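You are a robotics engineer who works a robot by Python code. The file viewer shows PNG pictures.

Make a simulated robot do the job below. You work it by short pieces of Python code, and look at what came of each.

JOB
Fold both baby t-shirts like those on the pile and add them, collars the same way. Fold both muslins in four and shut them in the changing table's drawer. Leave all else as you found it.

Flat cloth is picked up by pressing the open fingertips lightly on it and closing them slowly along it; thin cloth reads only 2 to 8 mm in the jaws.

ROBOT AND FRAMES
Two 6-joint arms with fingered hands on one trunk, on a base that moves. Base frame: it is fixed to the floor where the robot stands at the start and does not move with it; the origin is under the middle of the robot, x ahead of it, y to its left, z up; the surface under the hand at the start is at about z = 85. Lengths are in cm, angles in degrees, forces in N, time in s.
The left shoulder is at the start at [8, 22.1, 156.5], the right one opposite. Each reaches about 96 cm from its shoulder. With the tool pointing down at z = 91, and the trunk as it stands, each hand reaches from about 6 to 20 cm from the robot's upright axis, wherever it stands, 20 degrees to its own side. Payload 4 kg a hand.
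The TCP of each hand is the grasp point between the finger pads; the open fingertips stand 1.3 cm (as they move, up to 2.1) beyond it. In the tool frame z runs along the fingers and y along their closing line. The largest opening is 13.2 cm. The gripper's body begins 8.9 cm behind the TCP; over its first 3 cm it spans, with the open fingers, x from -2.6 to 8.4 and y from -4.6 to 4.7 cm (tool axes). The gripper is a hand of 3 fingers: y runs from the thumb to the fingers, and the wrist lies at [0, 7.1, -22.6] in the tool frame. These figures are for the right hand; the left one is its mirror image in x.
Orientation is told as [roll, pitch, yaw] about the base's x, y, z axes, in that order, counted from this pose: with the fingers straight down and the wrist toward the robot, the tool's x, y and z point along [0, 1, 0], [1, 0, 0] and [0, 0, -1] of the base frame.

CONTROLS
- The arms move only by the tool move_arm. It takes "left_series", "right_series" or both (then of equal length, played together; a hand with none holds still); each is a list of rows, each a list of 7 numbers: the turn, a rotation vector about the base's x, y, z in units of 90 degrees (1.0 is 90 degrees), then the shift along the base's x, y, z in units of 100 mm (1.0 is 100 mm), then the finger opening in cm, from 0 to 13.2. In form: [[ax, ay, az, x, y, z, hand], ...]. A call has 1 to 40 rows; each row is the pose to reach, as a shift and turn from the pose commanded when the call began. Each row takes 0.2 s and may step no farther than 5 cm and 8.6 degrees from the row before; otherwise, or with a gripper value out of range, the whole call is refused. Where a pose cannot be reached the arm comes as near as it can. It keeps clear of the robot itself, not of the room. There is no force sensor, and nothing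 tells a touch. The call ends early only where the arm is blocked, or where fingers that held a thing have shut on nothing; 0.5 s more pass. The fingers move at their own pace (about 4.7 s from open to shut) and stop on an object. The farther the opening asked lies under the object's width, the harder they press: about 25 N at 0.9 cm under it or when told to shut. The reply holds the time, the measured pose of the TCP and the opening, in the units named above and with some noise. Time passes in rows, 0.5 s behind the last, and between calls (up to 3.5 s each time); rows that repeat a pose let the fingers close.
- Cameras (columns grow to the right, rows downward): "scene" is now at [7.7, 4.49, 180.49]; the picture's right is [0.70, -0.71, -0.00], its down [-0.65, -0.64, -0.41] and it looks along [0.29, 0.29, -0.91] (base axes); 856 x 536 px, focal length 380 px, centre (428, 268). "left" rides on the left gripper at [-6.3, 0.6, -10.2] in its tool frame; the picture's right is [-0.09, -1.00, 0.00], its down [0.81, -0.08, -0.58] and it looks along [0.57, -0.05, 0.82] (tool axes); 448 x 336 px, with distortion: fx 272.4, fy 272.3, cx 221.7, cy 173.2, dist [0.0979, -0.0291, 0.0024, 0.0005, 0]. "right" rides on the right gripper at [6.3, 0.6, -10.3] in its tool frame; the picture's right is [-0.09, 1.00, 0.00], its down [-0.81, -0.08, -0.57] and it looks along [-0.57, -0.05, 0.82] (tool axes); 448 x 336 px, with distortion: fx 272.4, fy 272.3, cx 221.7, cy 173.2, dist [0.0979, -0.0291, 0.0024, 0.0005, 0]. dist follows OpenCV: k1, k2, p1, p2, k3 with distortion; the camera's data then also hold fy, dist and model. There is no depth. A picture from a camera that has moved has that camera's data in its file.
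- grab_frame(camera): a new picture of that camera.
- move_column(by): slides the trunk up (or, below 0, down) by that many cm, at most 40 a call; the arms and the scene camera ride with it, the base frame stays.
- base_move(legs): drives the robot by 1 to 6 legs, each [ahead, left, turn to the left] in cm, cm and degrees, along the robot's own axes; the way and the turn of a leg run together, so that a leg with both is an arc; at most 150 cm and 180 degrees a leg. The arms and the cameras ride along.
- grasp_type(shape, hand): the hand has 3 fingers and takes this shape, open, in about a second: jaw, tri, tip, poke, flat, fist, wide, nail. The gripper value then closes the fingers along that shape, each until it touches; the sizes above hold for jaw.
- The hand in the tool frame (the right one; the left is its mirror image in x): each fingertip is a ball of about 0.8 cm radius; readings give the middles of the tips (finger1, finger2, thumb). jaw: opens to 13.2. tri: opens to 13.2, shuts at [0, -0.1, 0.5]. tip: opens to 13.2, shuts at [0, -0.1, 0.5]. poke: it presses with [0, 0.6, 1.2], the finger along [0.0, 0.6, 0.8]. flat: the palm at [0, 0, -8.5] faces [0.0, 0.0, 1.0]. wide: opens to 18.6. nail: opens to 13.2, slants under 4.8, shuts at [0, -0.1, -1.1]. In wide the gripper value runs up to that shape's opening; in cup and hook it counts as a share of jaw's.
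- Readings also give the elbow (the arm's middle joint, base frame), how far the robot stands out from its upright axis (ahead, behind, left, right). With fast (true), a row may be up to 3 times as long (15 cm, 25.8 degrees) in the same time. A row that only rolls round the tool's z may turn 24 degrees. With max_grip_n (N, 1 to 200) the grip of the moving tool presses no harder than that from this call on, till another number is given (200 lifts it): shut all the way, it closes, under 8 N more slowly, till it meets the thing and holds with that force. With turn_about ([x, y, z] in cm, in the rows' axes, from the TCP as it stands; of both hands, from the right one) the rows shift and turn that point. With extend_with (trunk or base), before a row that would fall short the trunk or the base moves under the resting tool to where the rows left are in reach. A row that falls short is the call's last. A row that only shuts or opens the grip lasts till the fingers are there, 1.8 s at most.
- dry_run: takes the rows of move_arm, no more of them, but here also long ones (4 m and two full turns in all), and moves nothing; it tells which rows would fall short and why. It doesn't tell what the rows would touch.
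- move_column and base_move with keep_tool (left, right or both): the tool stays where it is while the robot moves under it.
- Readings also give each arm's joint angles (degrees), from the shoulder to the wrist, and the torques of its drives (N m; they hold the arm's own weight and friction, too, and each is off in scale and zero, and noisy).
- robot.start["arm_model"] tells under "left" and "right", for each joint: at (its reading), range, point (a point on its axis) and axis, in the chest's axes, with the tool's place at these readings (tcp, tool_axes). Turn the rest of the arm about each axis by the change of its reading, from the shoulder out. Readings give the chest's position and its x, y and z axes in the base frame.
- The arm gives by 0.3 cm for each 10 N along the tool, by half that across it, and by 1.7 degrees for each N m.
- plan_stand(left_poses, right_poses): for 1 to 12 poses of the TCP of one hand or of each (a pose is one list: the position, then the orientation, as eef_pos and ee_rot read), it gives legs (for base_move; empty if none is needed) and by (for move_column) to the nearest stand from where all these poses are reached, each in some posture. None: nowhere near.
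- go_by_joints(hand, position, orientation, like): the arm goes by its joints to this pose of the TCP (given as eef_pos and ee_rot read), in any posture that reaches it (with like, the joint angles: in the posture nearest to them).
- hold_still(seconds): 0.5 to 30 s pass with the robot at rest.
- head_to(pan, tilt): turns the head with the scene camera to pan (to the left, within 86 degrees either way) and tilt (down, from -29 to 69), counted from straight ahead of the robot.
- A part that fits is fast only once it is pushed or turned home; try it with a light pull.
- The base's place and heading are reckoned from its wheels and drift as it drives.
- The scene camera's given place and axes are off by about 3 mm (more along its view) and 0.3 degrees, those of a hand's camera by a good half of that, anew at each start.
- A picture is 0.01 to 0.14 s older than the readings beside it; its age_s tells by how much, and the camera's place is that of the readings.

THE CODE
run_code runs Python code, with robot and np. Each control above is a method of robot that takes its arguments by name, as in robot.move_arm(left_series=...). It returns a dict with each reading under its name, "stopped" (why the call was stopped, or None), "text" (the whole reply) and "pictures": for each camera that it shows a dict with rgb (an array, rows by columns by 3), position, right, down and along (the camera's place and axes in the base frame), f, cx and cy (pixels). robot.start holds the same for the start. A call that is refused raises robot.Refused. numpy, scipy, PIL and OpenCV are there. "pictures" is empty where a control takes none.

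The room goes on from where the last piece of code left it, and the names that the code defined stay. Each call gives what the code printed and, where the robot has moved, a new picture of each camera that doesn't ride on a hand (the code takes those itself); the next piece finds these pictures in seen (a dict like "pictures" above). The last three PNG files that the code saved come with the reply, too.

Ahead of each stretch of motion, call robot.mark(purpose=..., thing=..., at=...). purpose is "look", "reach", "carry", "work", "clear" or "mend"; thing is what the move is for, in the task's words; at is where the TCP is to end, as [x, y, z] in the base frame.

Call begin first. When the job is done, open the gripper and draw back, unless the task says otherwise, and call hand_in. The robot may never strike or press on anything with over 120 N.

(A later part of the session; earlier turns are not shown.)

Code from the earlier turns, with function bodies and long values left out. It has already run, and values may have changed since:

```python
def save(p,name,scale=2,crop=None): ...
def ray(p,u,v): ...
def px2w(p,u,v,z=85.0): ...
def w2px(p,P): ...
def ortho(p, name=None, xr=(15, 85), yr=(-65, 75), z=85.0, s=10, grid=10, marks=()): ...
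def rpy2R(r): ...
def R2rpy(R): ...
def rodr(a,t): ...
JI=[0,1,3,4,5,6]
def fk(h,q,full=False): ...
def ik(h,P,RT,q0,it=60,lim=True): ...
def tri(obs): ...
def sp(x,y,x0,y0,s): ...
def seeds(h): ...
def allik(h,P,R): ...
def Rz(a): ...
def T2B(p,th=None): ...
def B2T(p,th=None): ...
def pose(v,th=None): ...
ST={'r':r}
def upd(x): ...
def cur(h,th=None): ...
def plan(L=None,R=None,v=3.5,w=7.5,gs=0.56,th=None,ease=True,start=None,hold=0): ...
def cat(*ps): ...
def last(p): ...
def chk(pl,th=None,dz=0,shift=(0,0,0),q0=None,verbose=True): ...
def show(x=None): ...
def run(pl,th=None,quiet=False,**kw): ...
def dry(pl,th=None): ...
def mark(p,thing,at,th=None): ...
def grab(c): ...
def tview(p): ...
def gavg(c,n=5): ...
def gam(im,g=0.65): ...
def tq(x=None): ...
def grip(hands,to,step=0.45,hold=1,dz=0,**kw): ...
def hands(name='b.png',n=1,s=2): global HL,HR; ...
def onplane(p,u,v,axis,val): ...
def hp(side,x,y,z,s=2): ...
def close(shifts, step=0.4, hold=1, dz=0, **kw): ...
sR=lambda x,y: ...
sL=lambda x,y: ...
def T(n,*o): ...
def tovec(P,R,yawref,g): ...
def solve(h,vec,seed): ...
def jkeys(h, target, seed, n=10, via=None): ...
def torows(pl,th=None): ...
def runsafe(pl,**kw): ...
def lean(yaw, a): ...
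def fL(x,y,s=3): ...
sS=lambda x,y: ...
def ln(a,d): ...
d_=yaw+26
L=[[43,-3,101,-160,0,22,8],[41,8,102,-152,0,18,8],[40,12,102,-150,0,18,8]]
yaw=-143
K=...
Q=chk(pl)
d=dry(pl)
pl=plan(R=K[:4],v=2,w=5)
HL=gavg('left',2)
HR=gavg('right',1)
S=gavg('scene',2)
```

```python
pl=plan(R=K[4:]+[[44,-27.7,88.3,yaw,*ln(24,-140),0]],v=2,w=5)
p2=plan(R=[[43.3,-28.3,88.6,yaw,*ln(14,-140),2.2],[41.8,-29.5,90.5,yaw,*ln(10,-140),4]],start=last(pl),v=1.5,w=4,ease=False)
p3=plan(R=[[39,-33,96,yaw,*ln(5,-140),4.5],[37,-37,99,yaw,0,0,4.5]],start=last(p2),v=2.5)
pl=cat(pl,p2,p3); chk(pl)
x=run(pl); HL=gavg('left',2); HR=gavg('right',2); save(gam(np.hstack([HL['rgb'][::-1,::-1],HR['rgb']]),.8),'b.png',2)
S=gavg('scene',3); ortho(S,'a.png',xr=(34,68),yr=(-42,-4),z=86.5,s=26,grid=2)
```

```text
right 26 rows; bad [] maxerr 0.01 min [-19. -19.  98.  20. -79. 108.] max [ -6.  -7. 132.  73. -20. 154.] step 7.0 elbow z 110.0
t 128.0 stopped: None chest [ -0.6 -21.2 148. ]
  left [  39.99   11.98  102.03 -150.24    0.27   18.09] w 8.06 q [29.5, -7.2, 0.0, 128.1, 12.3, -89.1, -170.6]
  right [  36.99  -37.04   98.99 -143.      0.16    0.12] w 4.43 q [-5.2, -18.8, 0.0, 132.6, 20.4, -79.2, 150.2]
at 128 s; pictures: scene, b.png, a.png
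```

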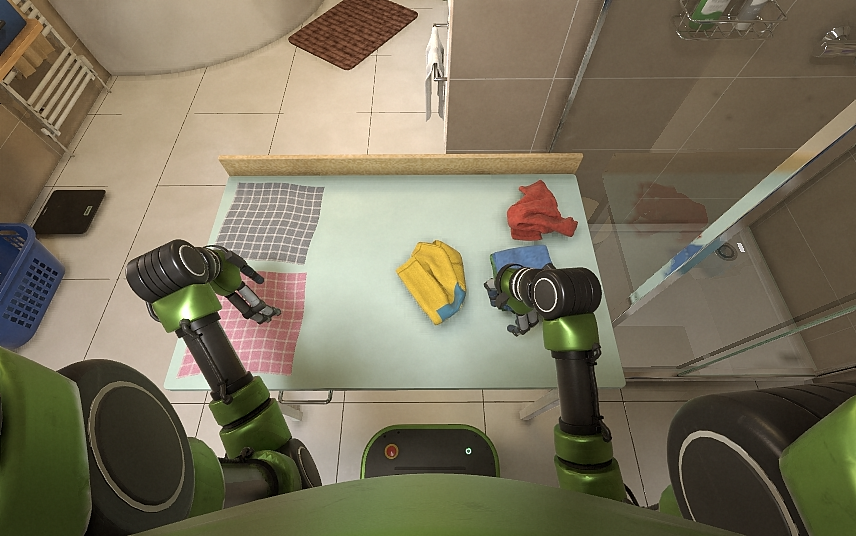

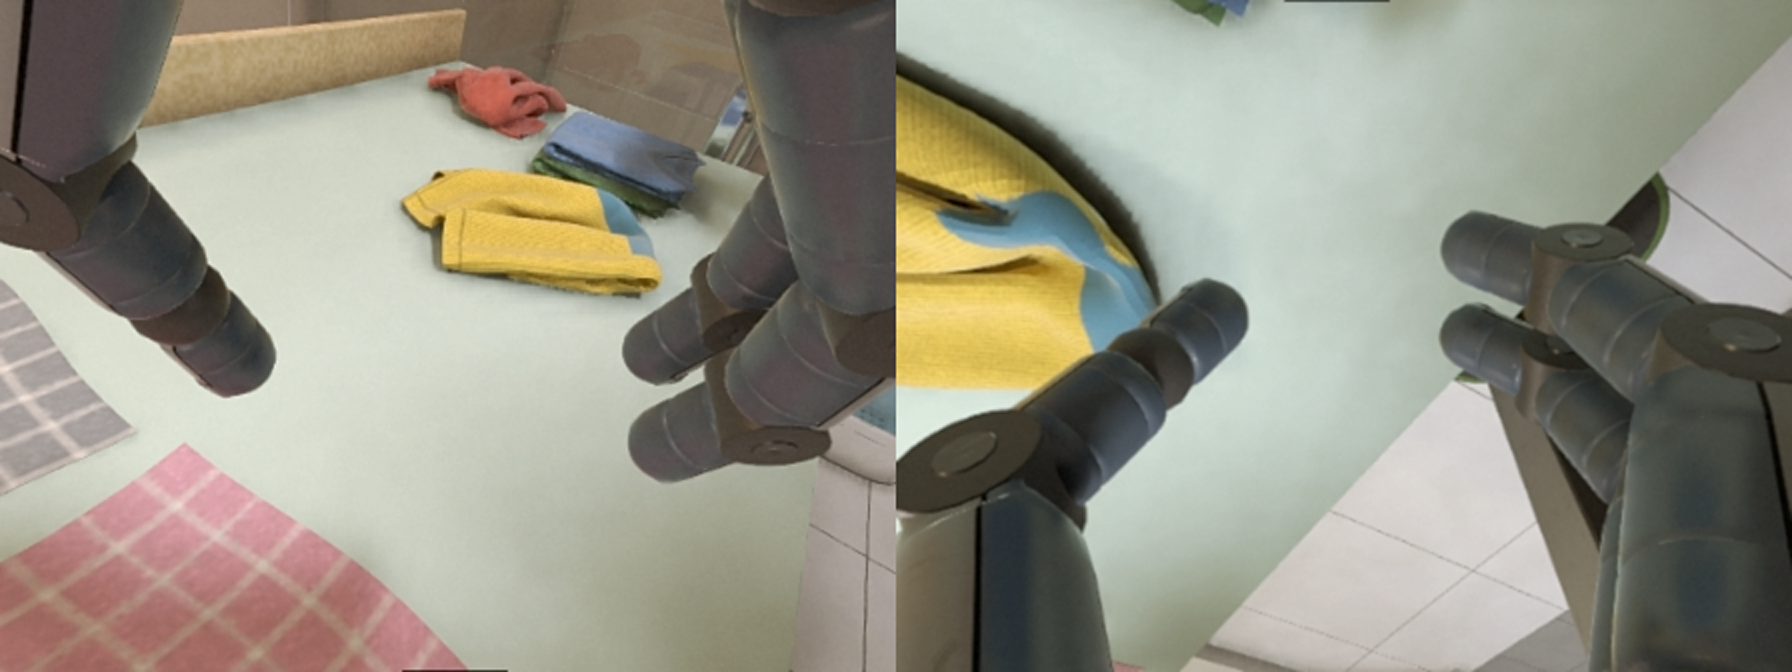

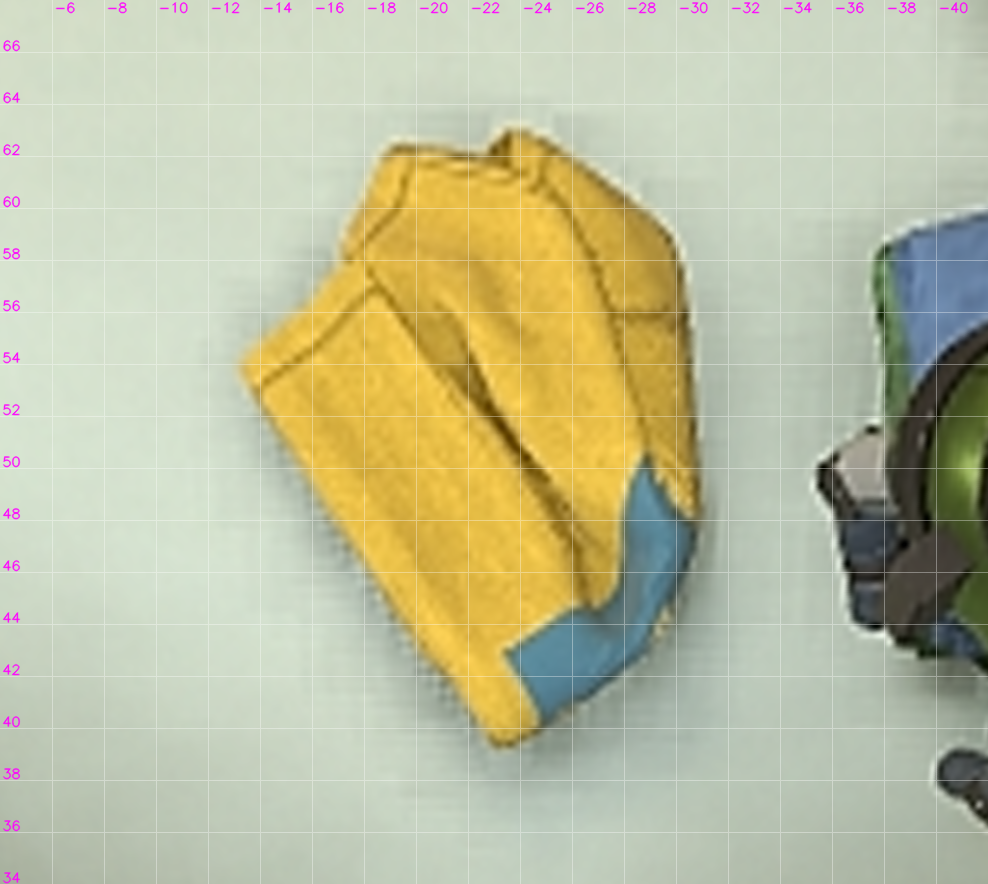

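```python
def spheres(h,q,C,c):
    P,R,pts,axs=fk(h,q,True); sx=1 if h=='right' else -1; o=[]
    def seg(a,b,r,n,name):
        for t in np.linspace(0,1,n): o.append((a+(b-a)*t,r,name))
    sh,el,wr=pts[1],pts[2],pts[4]
    seg(sh,el,5.8,7,'upper'); seg(el-axs[2]*3,el+axs[2]*3,6,2,'elbow'); seg(pts[3],wr,4.6,7,'fore')
    seg(wr-axs[4]*2.5,wr+axs[4]*2.5,5.2,3,'wrist')
    t=lambda x,y,z:P+R@np.array([x*sx,y,z])
    seg(wr,t(0,0,-13.5),4.2,4,'hand'); o.append((t(0,0,-11.5),3.8,'palm'))
    o.append((t(6.3,.6,-11.3),2.5,'cam')); o.append((t(-4,0,-14),1.8,'box'))
    seg(t(0,2.5,-9),t(0,5.3,-3.5),2.2,3,'fing'); seg(t(0,5.3,-3.5),t(0,1,0),2,3,'fing'); seg(t(0,-2.5,-9),t(0,-5.3,-3.5),1.2,3,'thumb'); seg(t(0,-5.3,-3.5),t(0,-1,0),1,3,'thumb')
    return np.array([B2T(C@p+c) for p,r,n in o]),np.array([r for p,r,n in o]),[n for p,r,n in o]
def body(base=None):
    # chest axes and place for a stand (du,dv,dheading,dz) relative to the present one
    x=ST['r']; C=np.array(x['chest axes']).T; c=np.array(x['chest position'])
    if base is not None: C=Rz(base[2])@C; c=c+T2B([base[0],base[1],base[3]])
    return C,c
def chk2(pl,base=None,q0=None,verbose=True):
    x=ST['r']; C,c=body(base); Q={}; n=len(next(iter(pl.values())))
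    for h in('left','right'):
        q=np.array(x[h+'_joint angles'] if q0 is None else q0[h],float)
        if h not in pl: Q[h]=np.array([q]*n); continue
        qs=[]; es=[]
        for k in pl[h]:
            P,R=pose(k); q,e=ik(h,C.T@(P-c),C.T@R,q,150); qs.append(q); es.append(e)
        Q[h]=qs=np.array(qs)
        if verbose: print(h,n,'rows; bad',[i for i,e in enumerate(es) if e>.1],'err %.1f'%max(es),'min',qs.min(0)[JI].round(),'max',qs.max(0)[JI].round(),'step',(np.abs(np.diff(qs,axis=0)).max().round() if n>1 else 0))
    best=(99,); vm=(99,); zm=(999,)
    for i in range(n):
        A,ra,na=spheres('left',Q['left'][i],C,c); B,rb,nb=spheres('right',Q['right'][i],C,c)
        D=np.linalg.norm(A[:,None]-B[None],axis=2)-ra[:,None]-rb[None]; a,b=np.unravel_index(D.argmin(),D.shape)
        if D.min()<best[0]: best=(round(D.min(),1),i,na[a],nb[b])
        v=B[:,1]-rb
        if v.min()<vm[0]: vm=(round(v.min(),1),i,nb[v.argmin()])
        for X,r_,nn in((A,ra,na),(B,rb,nb)):
            z=np.array([p[2]-r1 if m not in('fing','thumb') and p[0]+r1>24 else 999 for p,r1,m in zip(X,r_,nn)])
            if z.min()<zm[0]: zm=(round(z.min(),1),i,nn[z.argmin()])
    if verbose: print('  gap',best,'rightmost',vm,'lowest',zm)
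    return Q
def pair(u,v,z,yaw,half,back,out,g):
    # two hands side by side, closing lines parallel; back>0 leans the wrists to the thumb side
    n=np.array([np.cos(np.radians(yaw+90)),np.sin(np.radians(yaw+90))])  # toward the right hand
    b=np.array(ln(back,yaw+180)); o=n*out
    return ([u-n[0]*half,v-n[1]*half,z,yaw,*(b-o),g],[u+n[0]*half,v+n[1]*half,z,yaw,*(b+o),g])
keys=[pair(44.5,-26.4,87,-145,4,-15,12,0),pair(48,-24.5,97,-145,5.3,-5,10,0),pair(48,-28,105,-152,5.5,0,9,0),pair(42,-46.8,106,-172,5.5,0,9,0),pair(52,-45.4,101,-172,5.5,10,9,0),pair(58.5,-44.5,91,-172,5.5,15,9,0)]
pl=plan(L=[k[0] for k in keys[1:]],R=[k[1] for k in keys[1:]],start=dict(left=np.array(keys[0][0]),right=np.array(keys[0][1])),v=2.5,w=6)
for base in((0,0,0,0),(0,0,-22,0),(0,-5,-22,0),(0,-8,-15,0),(-3,-6,-25,0),(0,-12,0,0)):
    print(base); chk2(pl,base)
```

```text
(0, 0, 0, 0)
left 28 rows; bad [] err 0.0 min [ -55.   -5.   42.  -53.  -97. -129.] max [-36.  41. 117. -13. -60. -86.] step 8.0
right 28 rows; bad [] err 0.0 min [-10.  -7.  71.  16. -95. 142.] max [ 22.  24. 129.  40. -52. 168.] step 6.0
  gap (np.float64(2.7), 0, 'box', 'box') rightmost (np.float64(-64.0), 17, 'wrist') lowest (np.float64(94.8), 0, 'cam')
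(0, 0, -22, 0)
left 28 rows; bad [] err 0.0 min [ -39.  -18.   73.  -54. -100. -130.] max [-15.  22. 131. -13. -72. -82.] step 6.0
right 28 rows; bad [] err 0.0 min [-31.   7.  39.  16. -90. 141.] max [ -6.  43. 115.  41. -51. 167.] step 10.0
  gap (np.float64(2.7), 0, 'box', 'box') rightmost (np.float64(-64.1), 17, 'wrist') lowest (np.float64(94.8), 0, 'cam')
(0, -5, -22, 0)
left 28 rows; bad [] err 0.0 min [ -35.  -23.   80.  -54.  -99. -135.] max [ -9.  18. 136. -11. -74. -85.] step 7.0
right 28 rows; bad [11, 12, 13] err 0.2 min [-37.   8.  42.  13. -89. 147.] max [-13.  41. 117.  37. -46. 172.] step 9.0
  gap (np.float64(2.7), 0, 'box', 'box') rightmost (np.float64(-64.1), 17, 'wrist') lowest (np.float64(94.8), 0, 'cam')
(0, -8, -15, 0)
left 28 rows; bad [] err 0.0 min [ -37.  -22.   77.  -53.  -97. -138.] max [-11.  20. 134. -10. -71. -89.] step 8.0
right 28 rows; bad [7, 8, 9, 10, 11, 12, 13, 14, 15, 16, 17, 18, 19, 20, 21, 22, 23, 24, 25] err 1.7 min [-34.   4.  55.  12. -89. 154.] max [-10.  33. 123.  32. -44. 172.] step 8.0
  gap (np.float64(2.7), 0, 'box', 'box') rightmost (np.float64(-64.1), 17, 'wrist') lowest (np.float64(94.8), 0, 'cam')
(-3, -6, -25, 0)
left 28 rows; bad [] err 0.0 min [ -27.  -23.   78.  -53.  -97. -138.] max [ -0.  19. 134.  -9. -70. -89.] step 8.0
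right 28 rows; bad [12, 13, 14, 15, 26, 27] err 1.3 min [-40.  14.   2.  13. -86. 145.] max [-18.  62. 109.  38. -41. 172.] step 28.0
  gap (np.float64(2.7), 0, 'box', 'box') rightmost (np.float64(-64.1), 17, 'wrist') lowest (np.float64(94.8), 0, 'cam')
(0, -12, 0, 0)
left 28 rows; bad [] err 0.0 min [ -45.  -17.   66.  -50.  -93. -141.] max [-20.  27. 127.  -8. -65. -96.] step 8.0
right 28 rows; bad [4, 5, 6, 7, 8, 9, 10, 11, 12, 13, 14, 15, 16, 17, 18, 19, 20, 21, 22, 23, 24, 25, 26, 27] err 3.7 min [-26.  -5.  74.  10. -90. 164.] max [  1.  22. 133.  25. -42. 172.] step 6.0
  gap (np.float64(2.7), 0, 'box', 'box') rightmost (np.float64(-64.6), 17, 'elbow') lowest (np.float64(94.8), 0, 'cam')
at 128 s; pictures: none, as the robot has not moved
```

```python
def hp2(u,v,z,yaw,back,out,g,side):
    n=np.array([np.cos(np.radians(yaw+90)),np.sin(np.radians(yaw+90))])*(1 if side=='right' else -1)
    return [u,v,z,yaw,*(np.array(ln(back,yaw+180))+n*out),g]
Lg=hp2(41.3,-23.4,86.95,-145,-13,12,4,'left'); Rg=hp2(46.8,-29.2,86.95,-137,-13,12,4,'right')
up=lambda k,dz:[k[0],k[1],k[2]+dz]+list(k[3:])
mark('reach','folded yellow baby t-shirt: both ends of the fold',Rg)
p1=plan(L=[hp2(39,-12,98,-147,-8,14,5,'left'),hp2(40.6,-22.8,92.5,-145,-13,12,4,'left'),up(Lg,2.6)],R=[hp2(41,-34.5,97.5,-140,-6,6,4.3,'right'),hp2(46.2,-29.9,92.5,-137,-13,12,4,'right'),up(Rg,2.6)],v=3)
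chk2(p1); d=dry(p1)
if 'would fall short' not in d['text']:
    x=run(p1); hands(n=2)
    S=gavg('scene',2); save(S,'c.png',6,(360,200,540,370))
```

```text
left 15 rows; bad [] err 0.0 min [ -51.  -23.  100.  -53.  -87. -169.] max [ 27.  -5. 136.  11. -71. -87.] step 9.0
right 15 rows; bad [] err 0.0 min [ -6. -18. 101.  20. -79. 136.] max [ -3.  -6. 132.  44. -61. 151.] step 6.0
  gap (np.float64(2.8), 14, 'box', 'box') rightmost (np.float64(-53.2), 0, 'elbow') lowest (np.float64(96.4), 14, 'cam')
every row is in reach
left fingertips at the last pose, as now bent (base frame): [[43.6, -10.5, 87.7], [45.4, -11.9, 88.2], [49.6, -3.3, 90.3]]
right fingertips at the last pose, as now bent (base frame): [[53.8, -13.8, 88.2], [51.6, -12.8, 88.6], [55.5, -8.1, 89.9]]
t 131.4 stopped: None chest [ -0.6 -21.3 148. ]
  left [  41.3   -23.42   89.56 -144.73  -17.79    2.46] w 4.14 q [-51.6, -5.2, 0.0, 100.2, -53.0, -82.3, -86.7]
  right [  46.84  -29.25   89.54 -136.82   -1.27  -17.64] w 4.07 q [-4.9, -6.2, 0.0, 101.2, 44.0, -61.3, 136.0]
at 131 s; pictures: scene, b.png, c.png
```

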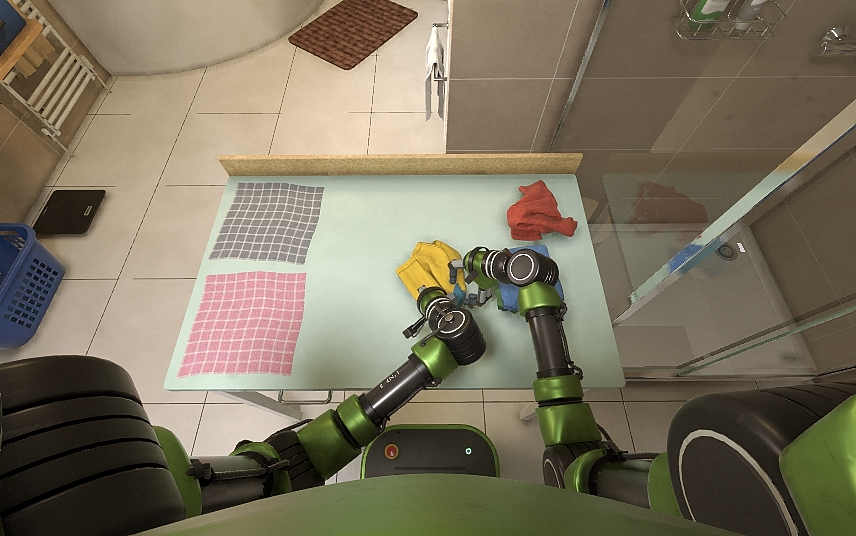

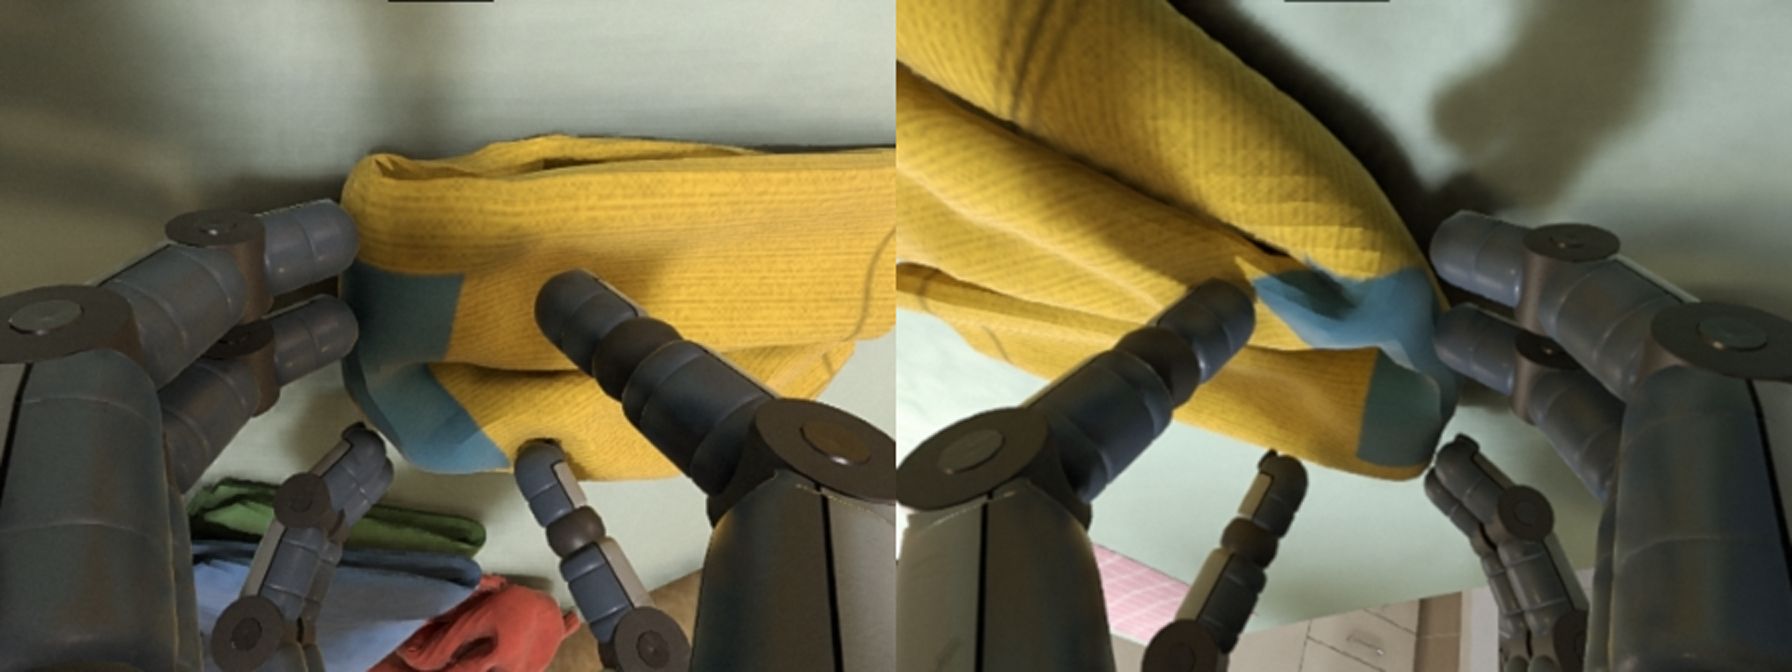

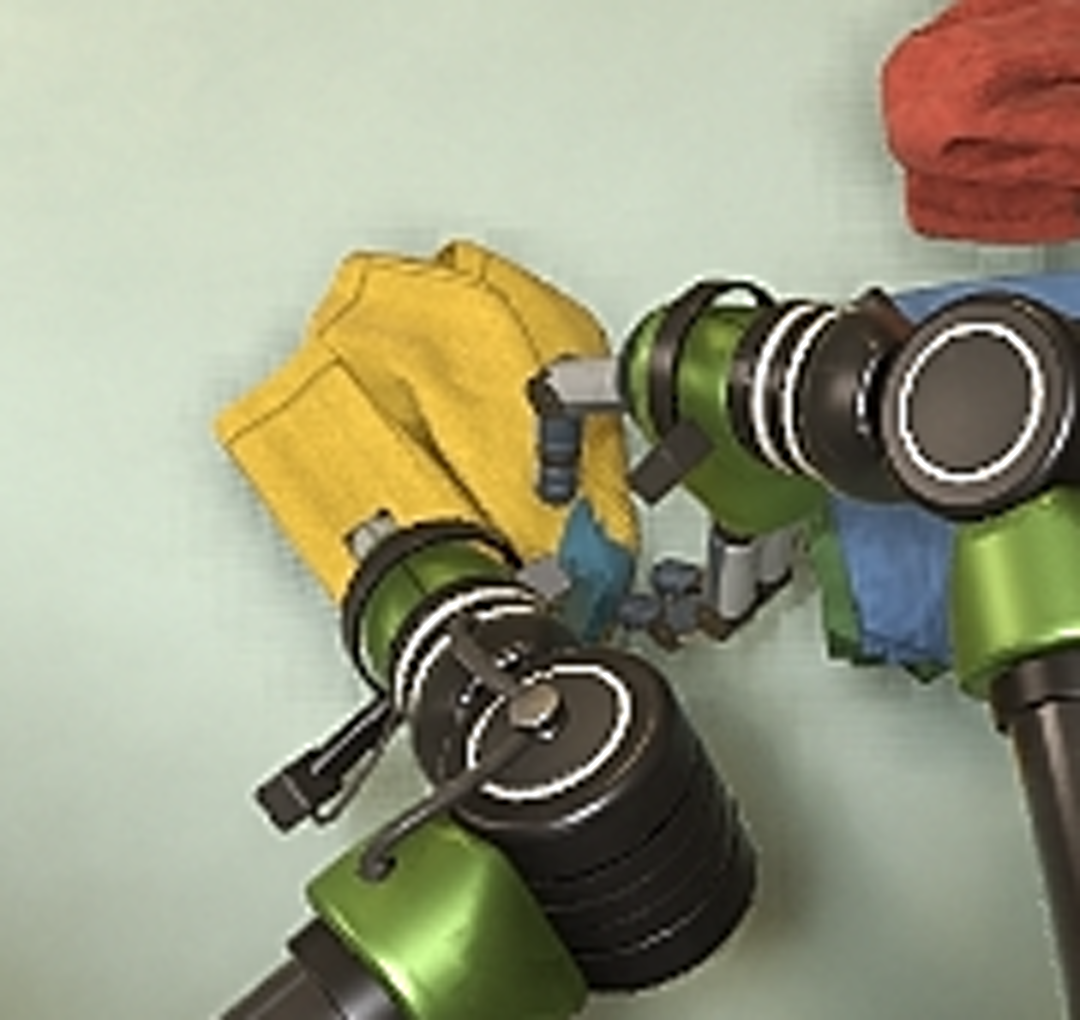

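```python
Lg=hp2(40.9,-23.5,86.95,-145,-13,12,4.5,'left'); Rg=hp2(46.9,-29.7,86.95,-137,-13,12,4.5,'right')
p1=plan(L=[up(Lg,1.2),Lg],R=[up(Rg,1.2),Rg],v=.7,ease=False)
x=run(p1); tq(); hands('a.png')
x=close(dict(left=(0.6,0.4),right=(0.5,0.5)),dz=-0.3,step=0.5,max_grip_n=16); tq(); hands()
```

```text
t 133.0 stopped: None chest [ -0.8 -21.3 148. ]
  left [  40.78  -23.59   87.25 -145.16  -17.4     2.26] w 4.5 q [-52.1, -5.0, 0.0, 96.1, -53.3, -80.4, -83.9]
  right [  46.81  -29.73   87.24 -137.44   -1.45  -17.48] w 4.46 q [-4.3, -6.0, 0.0, 97.1, 45.4, -58.6, 132.9]
    left tq [1.74, 4.13, 0.47, 6.38, -0.39, -0.01, 0.07] tips [[-1.22, 2.91, 0.4], [1.12, 2.98, 0.41], [0.05, -3.1, 0.43]]
    right tq [-0.4, 4.51, 0.07, 5.7, -0.26, 0.32, -0.15] tips [[1.15, 2.86, 0.37], [-1.21, 2.98, 0.51], [-0.01, -3.16, 0.44]]
t 137.2 stopped: None chest [ -0.7 -21.3 148. ]
  left [  41.43  -23.15   86.74 -144.97  -17.49    2.14] w 1.33 q [-51.0, -5.0, 0.0, 95.2, -53.4, -79.2, -83.8]
  right [  47.33  -29.23   86.77 -137.3    -1.35  -17.7 ] w 1.08 q [-4.9, -5.2, 0.0, 95.5, 45.8, -57.6, 132.6]
    left tq [1.18, 5.4, 0.45, 8.07, -0.51, -0.02, 0.08] tips [[-1.17, 0.9, 0.36], [1.13, 1.08, 0.32], [-0.05, -1.08, 0.22]]
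    right tq [-0.29, 6.23, 0.06, 6.18, 0.18, 0.23, -0.05] tips [[1.27, 0.79, 0.26], [-1.2, 0.87, 0.31], [0.0, -1.02, 0.07]]
at 137 s; pictures: scene, a.png, b.png
```

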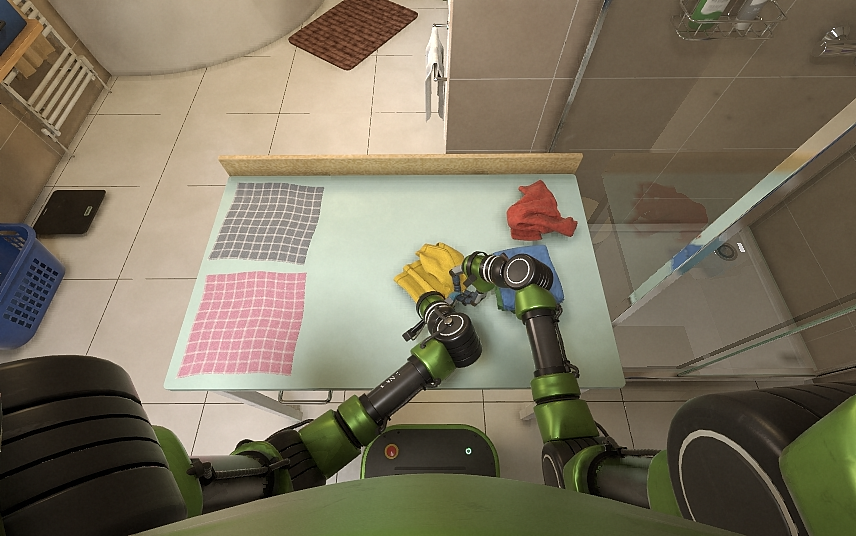

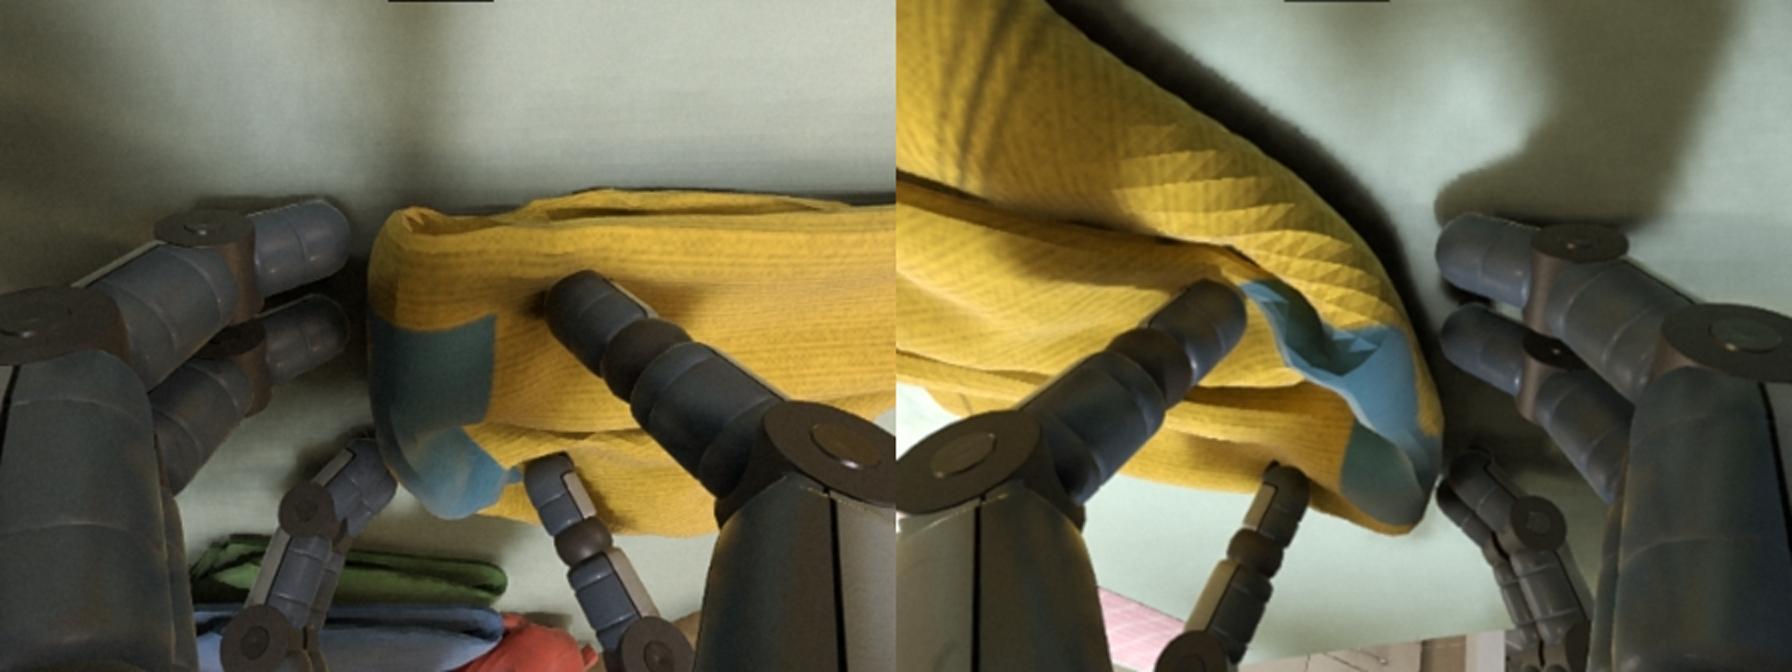

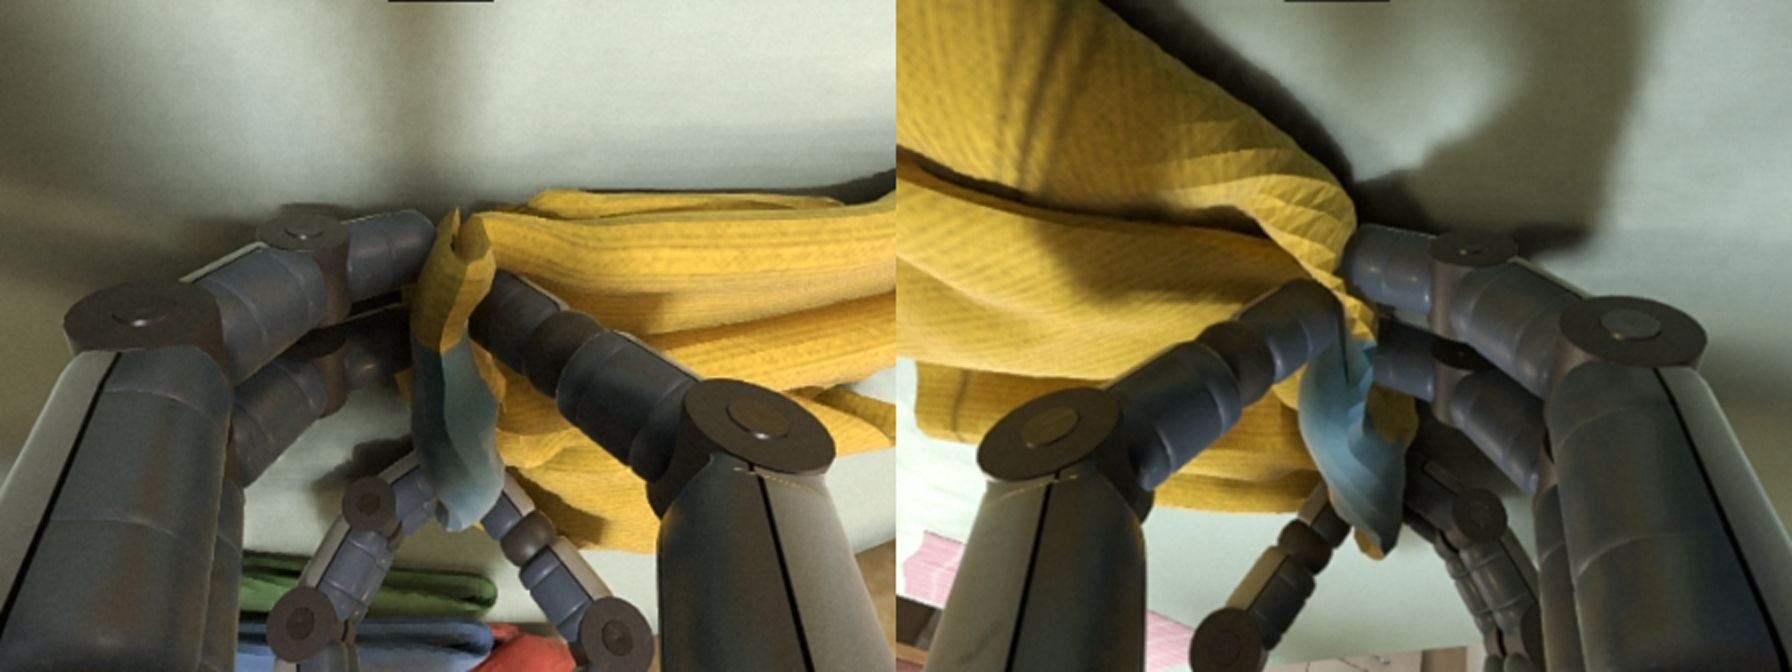

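```python
mark('carry','folded yellow baby t-shirt',[58.5,-49.5,91])
keys=[pair(45,-25.8,90,-141,4.7,-10,11,0),pair(47.5,-24.5,98,-143,5.1,-4,10,0),pair(48,-26,105,-148,5.15,0,9,0),pair(46.5,-30,106.5,-154,5.15,0,9,0)]
pl=plan(L=[k[0] for k in keys],R=[k[1] for k in keys],v=2,w=5); chk2(pl); d=dry(pl)
if 'would fall short' not in d['text']:
    x=run(pl); hands(n=1)
    S=gavg('scene',2); save(S,'c.png',6,(380,180,560,350))
```

```text
left 14 rows; bad [] err 0.0 min [ -50.   -5.   97.  -52.  -99. -123.] max [-37.   8. 119. -33. -80. -85.] step 4.0
right 14 rows; bad [] err 0.0 min [-10.  -5.  97.  20. -91. 136.] max [ -5.   9. 121.  43. -58. 169.] step 6.0
  gap (np.float64(3.1), 8, 'box', 'box') rightmost (np.float64(-52.5), 0, 'elbow') lowest (np.float64(94.6), 0, 'cam')
every row is in reach
left fingertips at the last pose, as now bent (base frame): [[48.8, -8.0, 105.8], [50.5, -9.7, 106.3], [51.1, -7.3, 106.2]]
right fingertips at the last pose, as now bent (base frame): [[58.1, -16.5, 105.9], [56.4, -14.9, 106.3], [58.5, -14.4, 106.3]]
t 140.5 stopped: None chest [ -0.5 -21.3 148. ]
  left [  44.35  -25.41  106.48 -153.9    -3.87    7.9 ] w 0.83 q [-41.8, 8.5, 0.0, 118.2, -34.2, -99.9, -122.8]
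  right [  48.84  -34.52  106.47 -153.58    3.87   -8.24] w 0.72 q [-4.3, 5.4, 0.0, 122.0, 21.0, -91.1, 168.2]
at 142 s; pictures: scene, b.png, c.png
```

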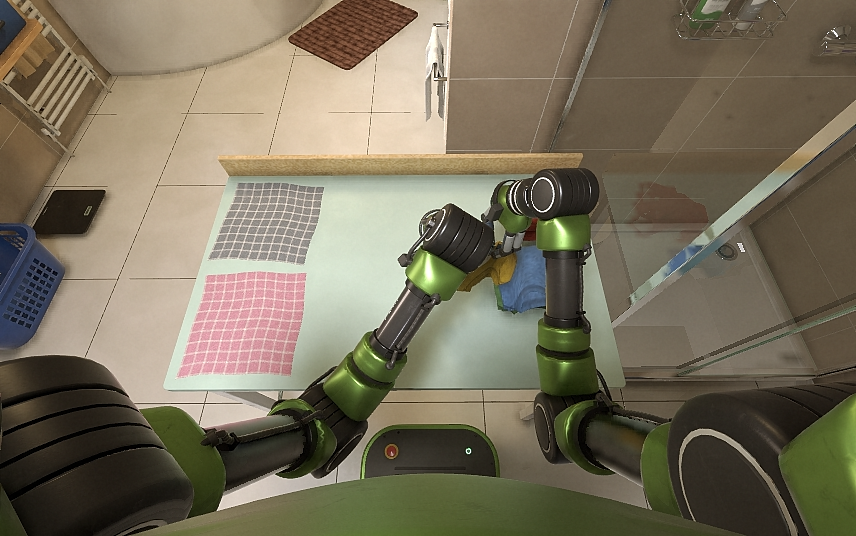

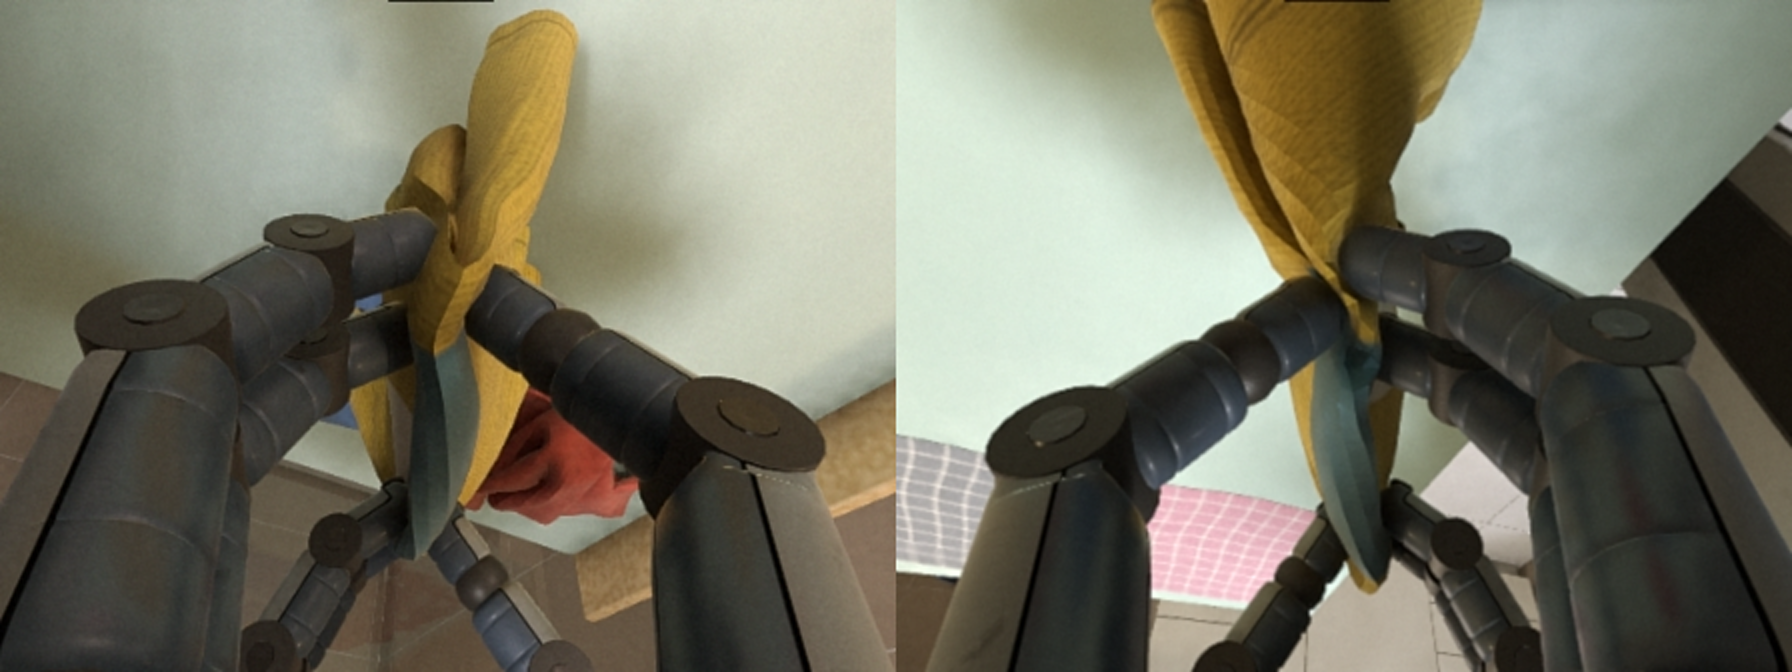

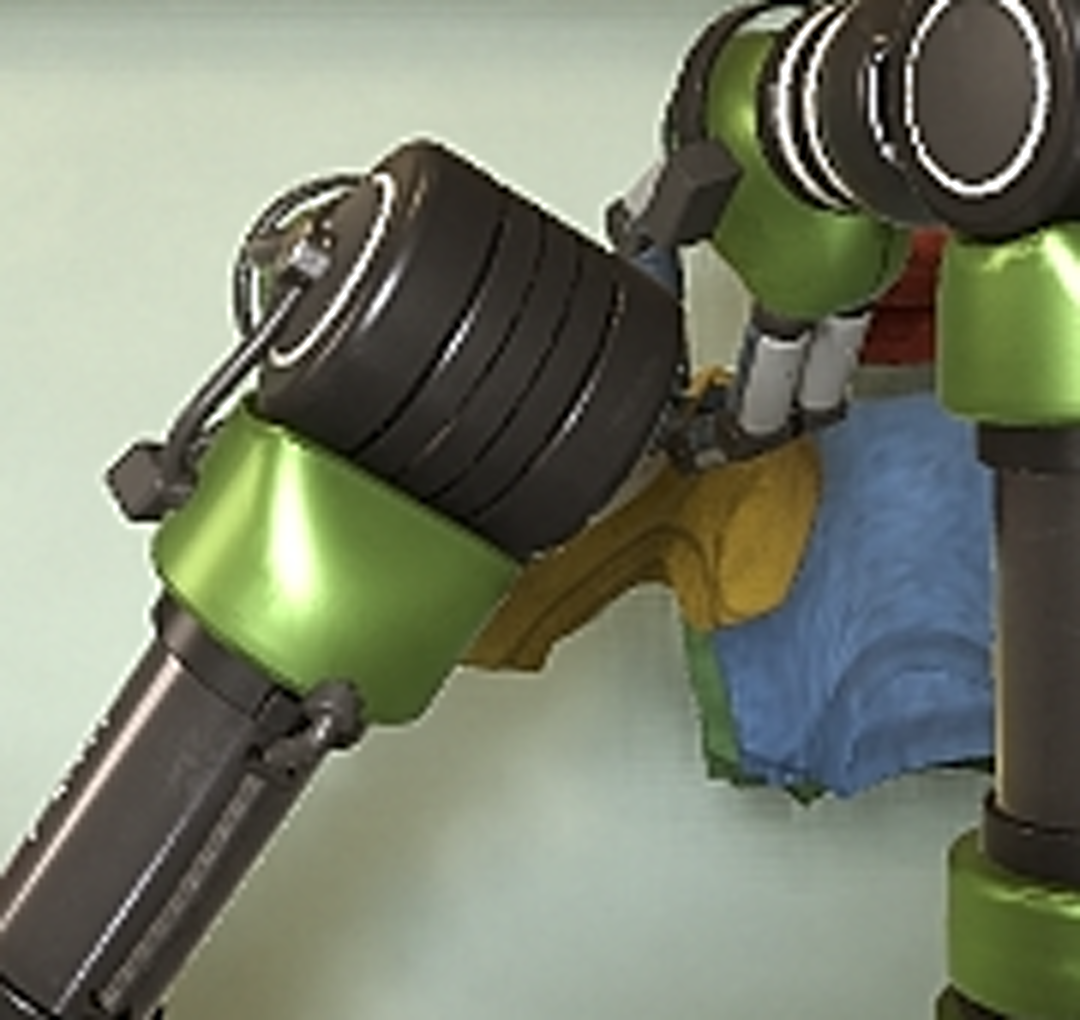

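```python
def onpl(p,u,v,P,nrm):
    d=ray(p,u,v); o=np.array(p['position']); nrm=np.array(nrm); return o+d*((np.array(P)-o)@nrm)/(d@nrm)
nn=np.array([np.cos(np.radians(-64)),np.sin(np.radians(-64)),0]); Lp=cur('left')[:3]
for off in(1,2,3):
    print(off,[onpl(HL,*sp(a,b,0,0,2),Lp-nn*off,nn).round(1) for a,b in((540,12),(450,125))])
ax=np.array([np.cos(np.radians(26)),np.sin(np.radians(26)),0]); sS=lambda x,y:(S,*sp(x,y,380,180,6))
for off in(-1,-3): print('collar tips',[onpl(*sS(a,b),Lp+ax*off,ax).round(1) for a,b in((542,668),(690,630),(775,610))])
keys=[pair(40,-42,107,-168,5.15,0,9,0),pair(37.5,-46.7,105,-172,5.15,2,9,0),pair(38.5,-46.6,102.3,-172,5.15,4,9,0),pair(44,-45.9,102,-172,5.15,8,9,0),pair(50,-45,101.2,-172,5.15,12,9,0),pair(55,-44.4,97.5,-172,5.15,15,9,0),pair(57.5,-44,93,-172,5.15,15,9,0)]
pl=plan(L=[k[0] for k in keys],R=[k[1] for k in keys],v=2,w=5); Q=chk2(pl); d=dry(pl)
```

```text
1 [array([ 47.7, -22.6,  84.3]), array([ 43.8, -24.5,  98.7])]
2 [array([ 46.7, -22.1,  88.9]), array([ 43.3, -23.7, 101.2])]
3 [array([ 45.6, -21.5,  93.5]), array([ 42.8, -22.8, 103.7])]
collar tips [array([ 46.2, -31.5,  90.4]), array([ 49.5, -38.2,  86.9]), array([ 51.5, -42.4,  84.5])]
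collar tips [array([ 43.6, -30.8,  96. ]), array([ 46.7, -37. ,  92.8]), array([ 48.6, -40.9,  90.6])]
left 25 rows; bad [] err 0.0 min [ -60.    9.   52.  -34.  -99. -130.] max [ -36.   38.  118.  -13.  -66. -118.] step 5.0
right 25 rows; bad [] err 0.0 min [ -4.  -8.  78.  15. -97. 158.] max [ 26.  21. 135.  27. -78. 169.] step 5.0
  gap (np.float64(3.0), 0, 'box', 'box') rightmost (np.float64(-63.7), 10, 'wrist') lowest (np.float64(100.2), 24, 'palm')
every row is in reach
left fingertips at the last pose, as now bent (base frame): [[65.2, -15.9, 92.5], [66.3, -18.0, 92.9], [67.6, -15.9, 92.3]]
right fingertips at the last pose, as now bent (base frame): [[71.6, -26.9, 92.5], [70.4, -24.8, 92.9], [72.4, -25.1, 92.5]]
at 142 s; pictures: scene
```

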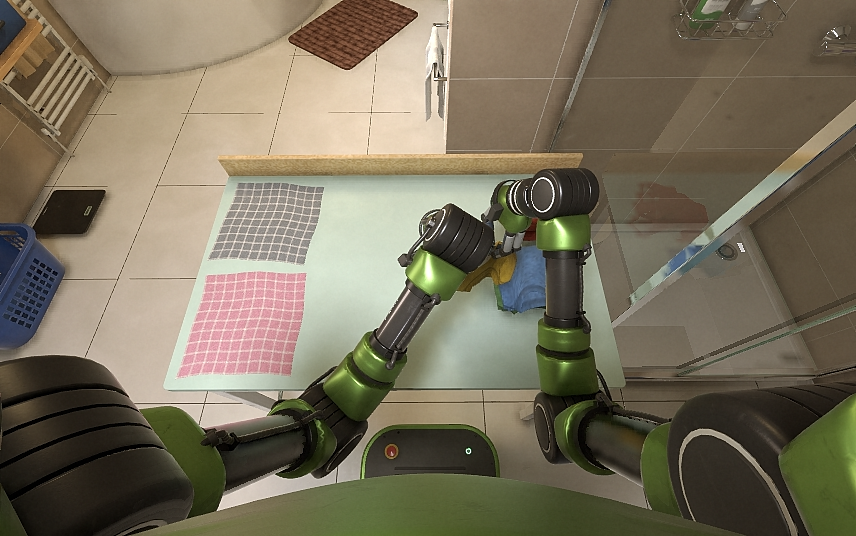

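```python
keys=[pair(40,-41.6,107.3,-168,5.15,0,9,0),pair(37.3,-46.3,105.5,-172,5.15,2,9,0),pair(38.5,-46.2,102.6,-172,5.15,4,9,0),pair(44,-45.5,102.2,-172,5.15,8,9,0),pair(50,-44.6,101.2,-172,5.15,12,9,0),pair(54.5,-44,97.8,-172,5.15,15,9,0)]
pl=plan(L=[k[0] for k in keys],R=[k[1] for k in keys],v=1.8,w=5)
x=run(pl); hands(n=1)
S=gavg('scene',2); save(S,'c.png',6,(440,200,620,350))
```

```text
t 147.3 stopped: None chest [ -0.4 -21.4 148. ]
  left [  53.74  -38.98   97.79 -172.25   13.79   11.14] w 0.83 q [-38.6, 32.0, 0.0, 69.4, -12.7, -78.2, -130.0]
  right [  55.13  -49.15   97.73 -172.21   16.23   -6.75] w 0.76 q [10.8, 17.3, 0.0, 92.4, 15.0, -88.0, 166.5]
at 147 s; pictures: scene, b.png, c.png
```

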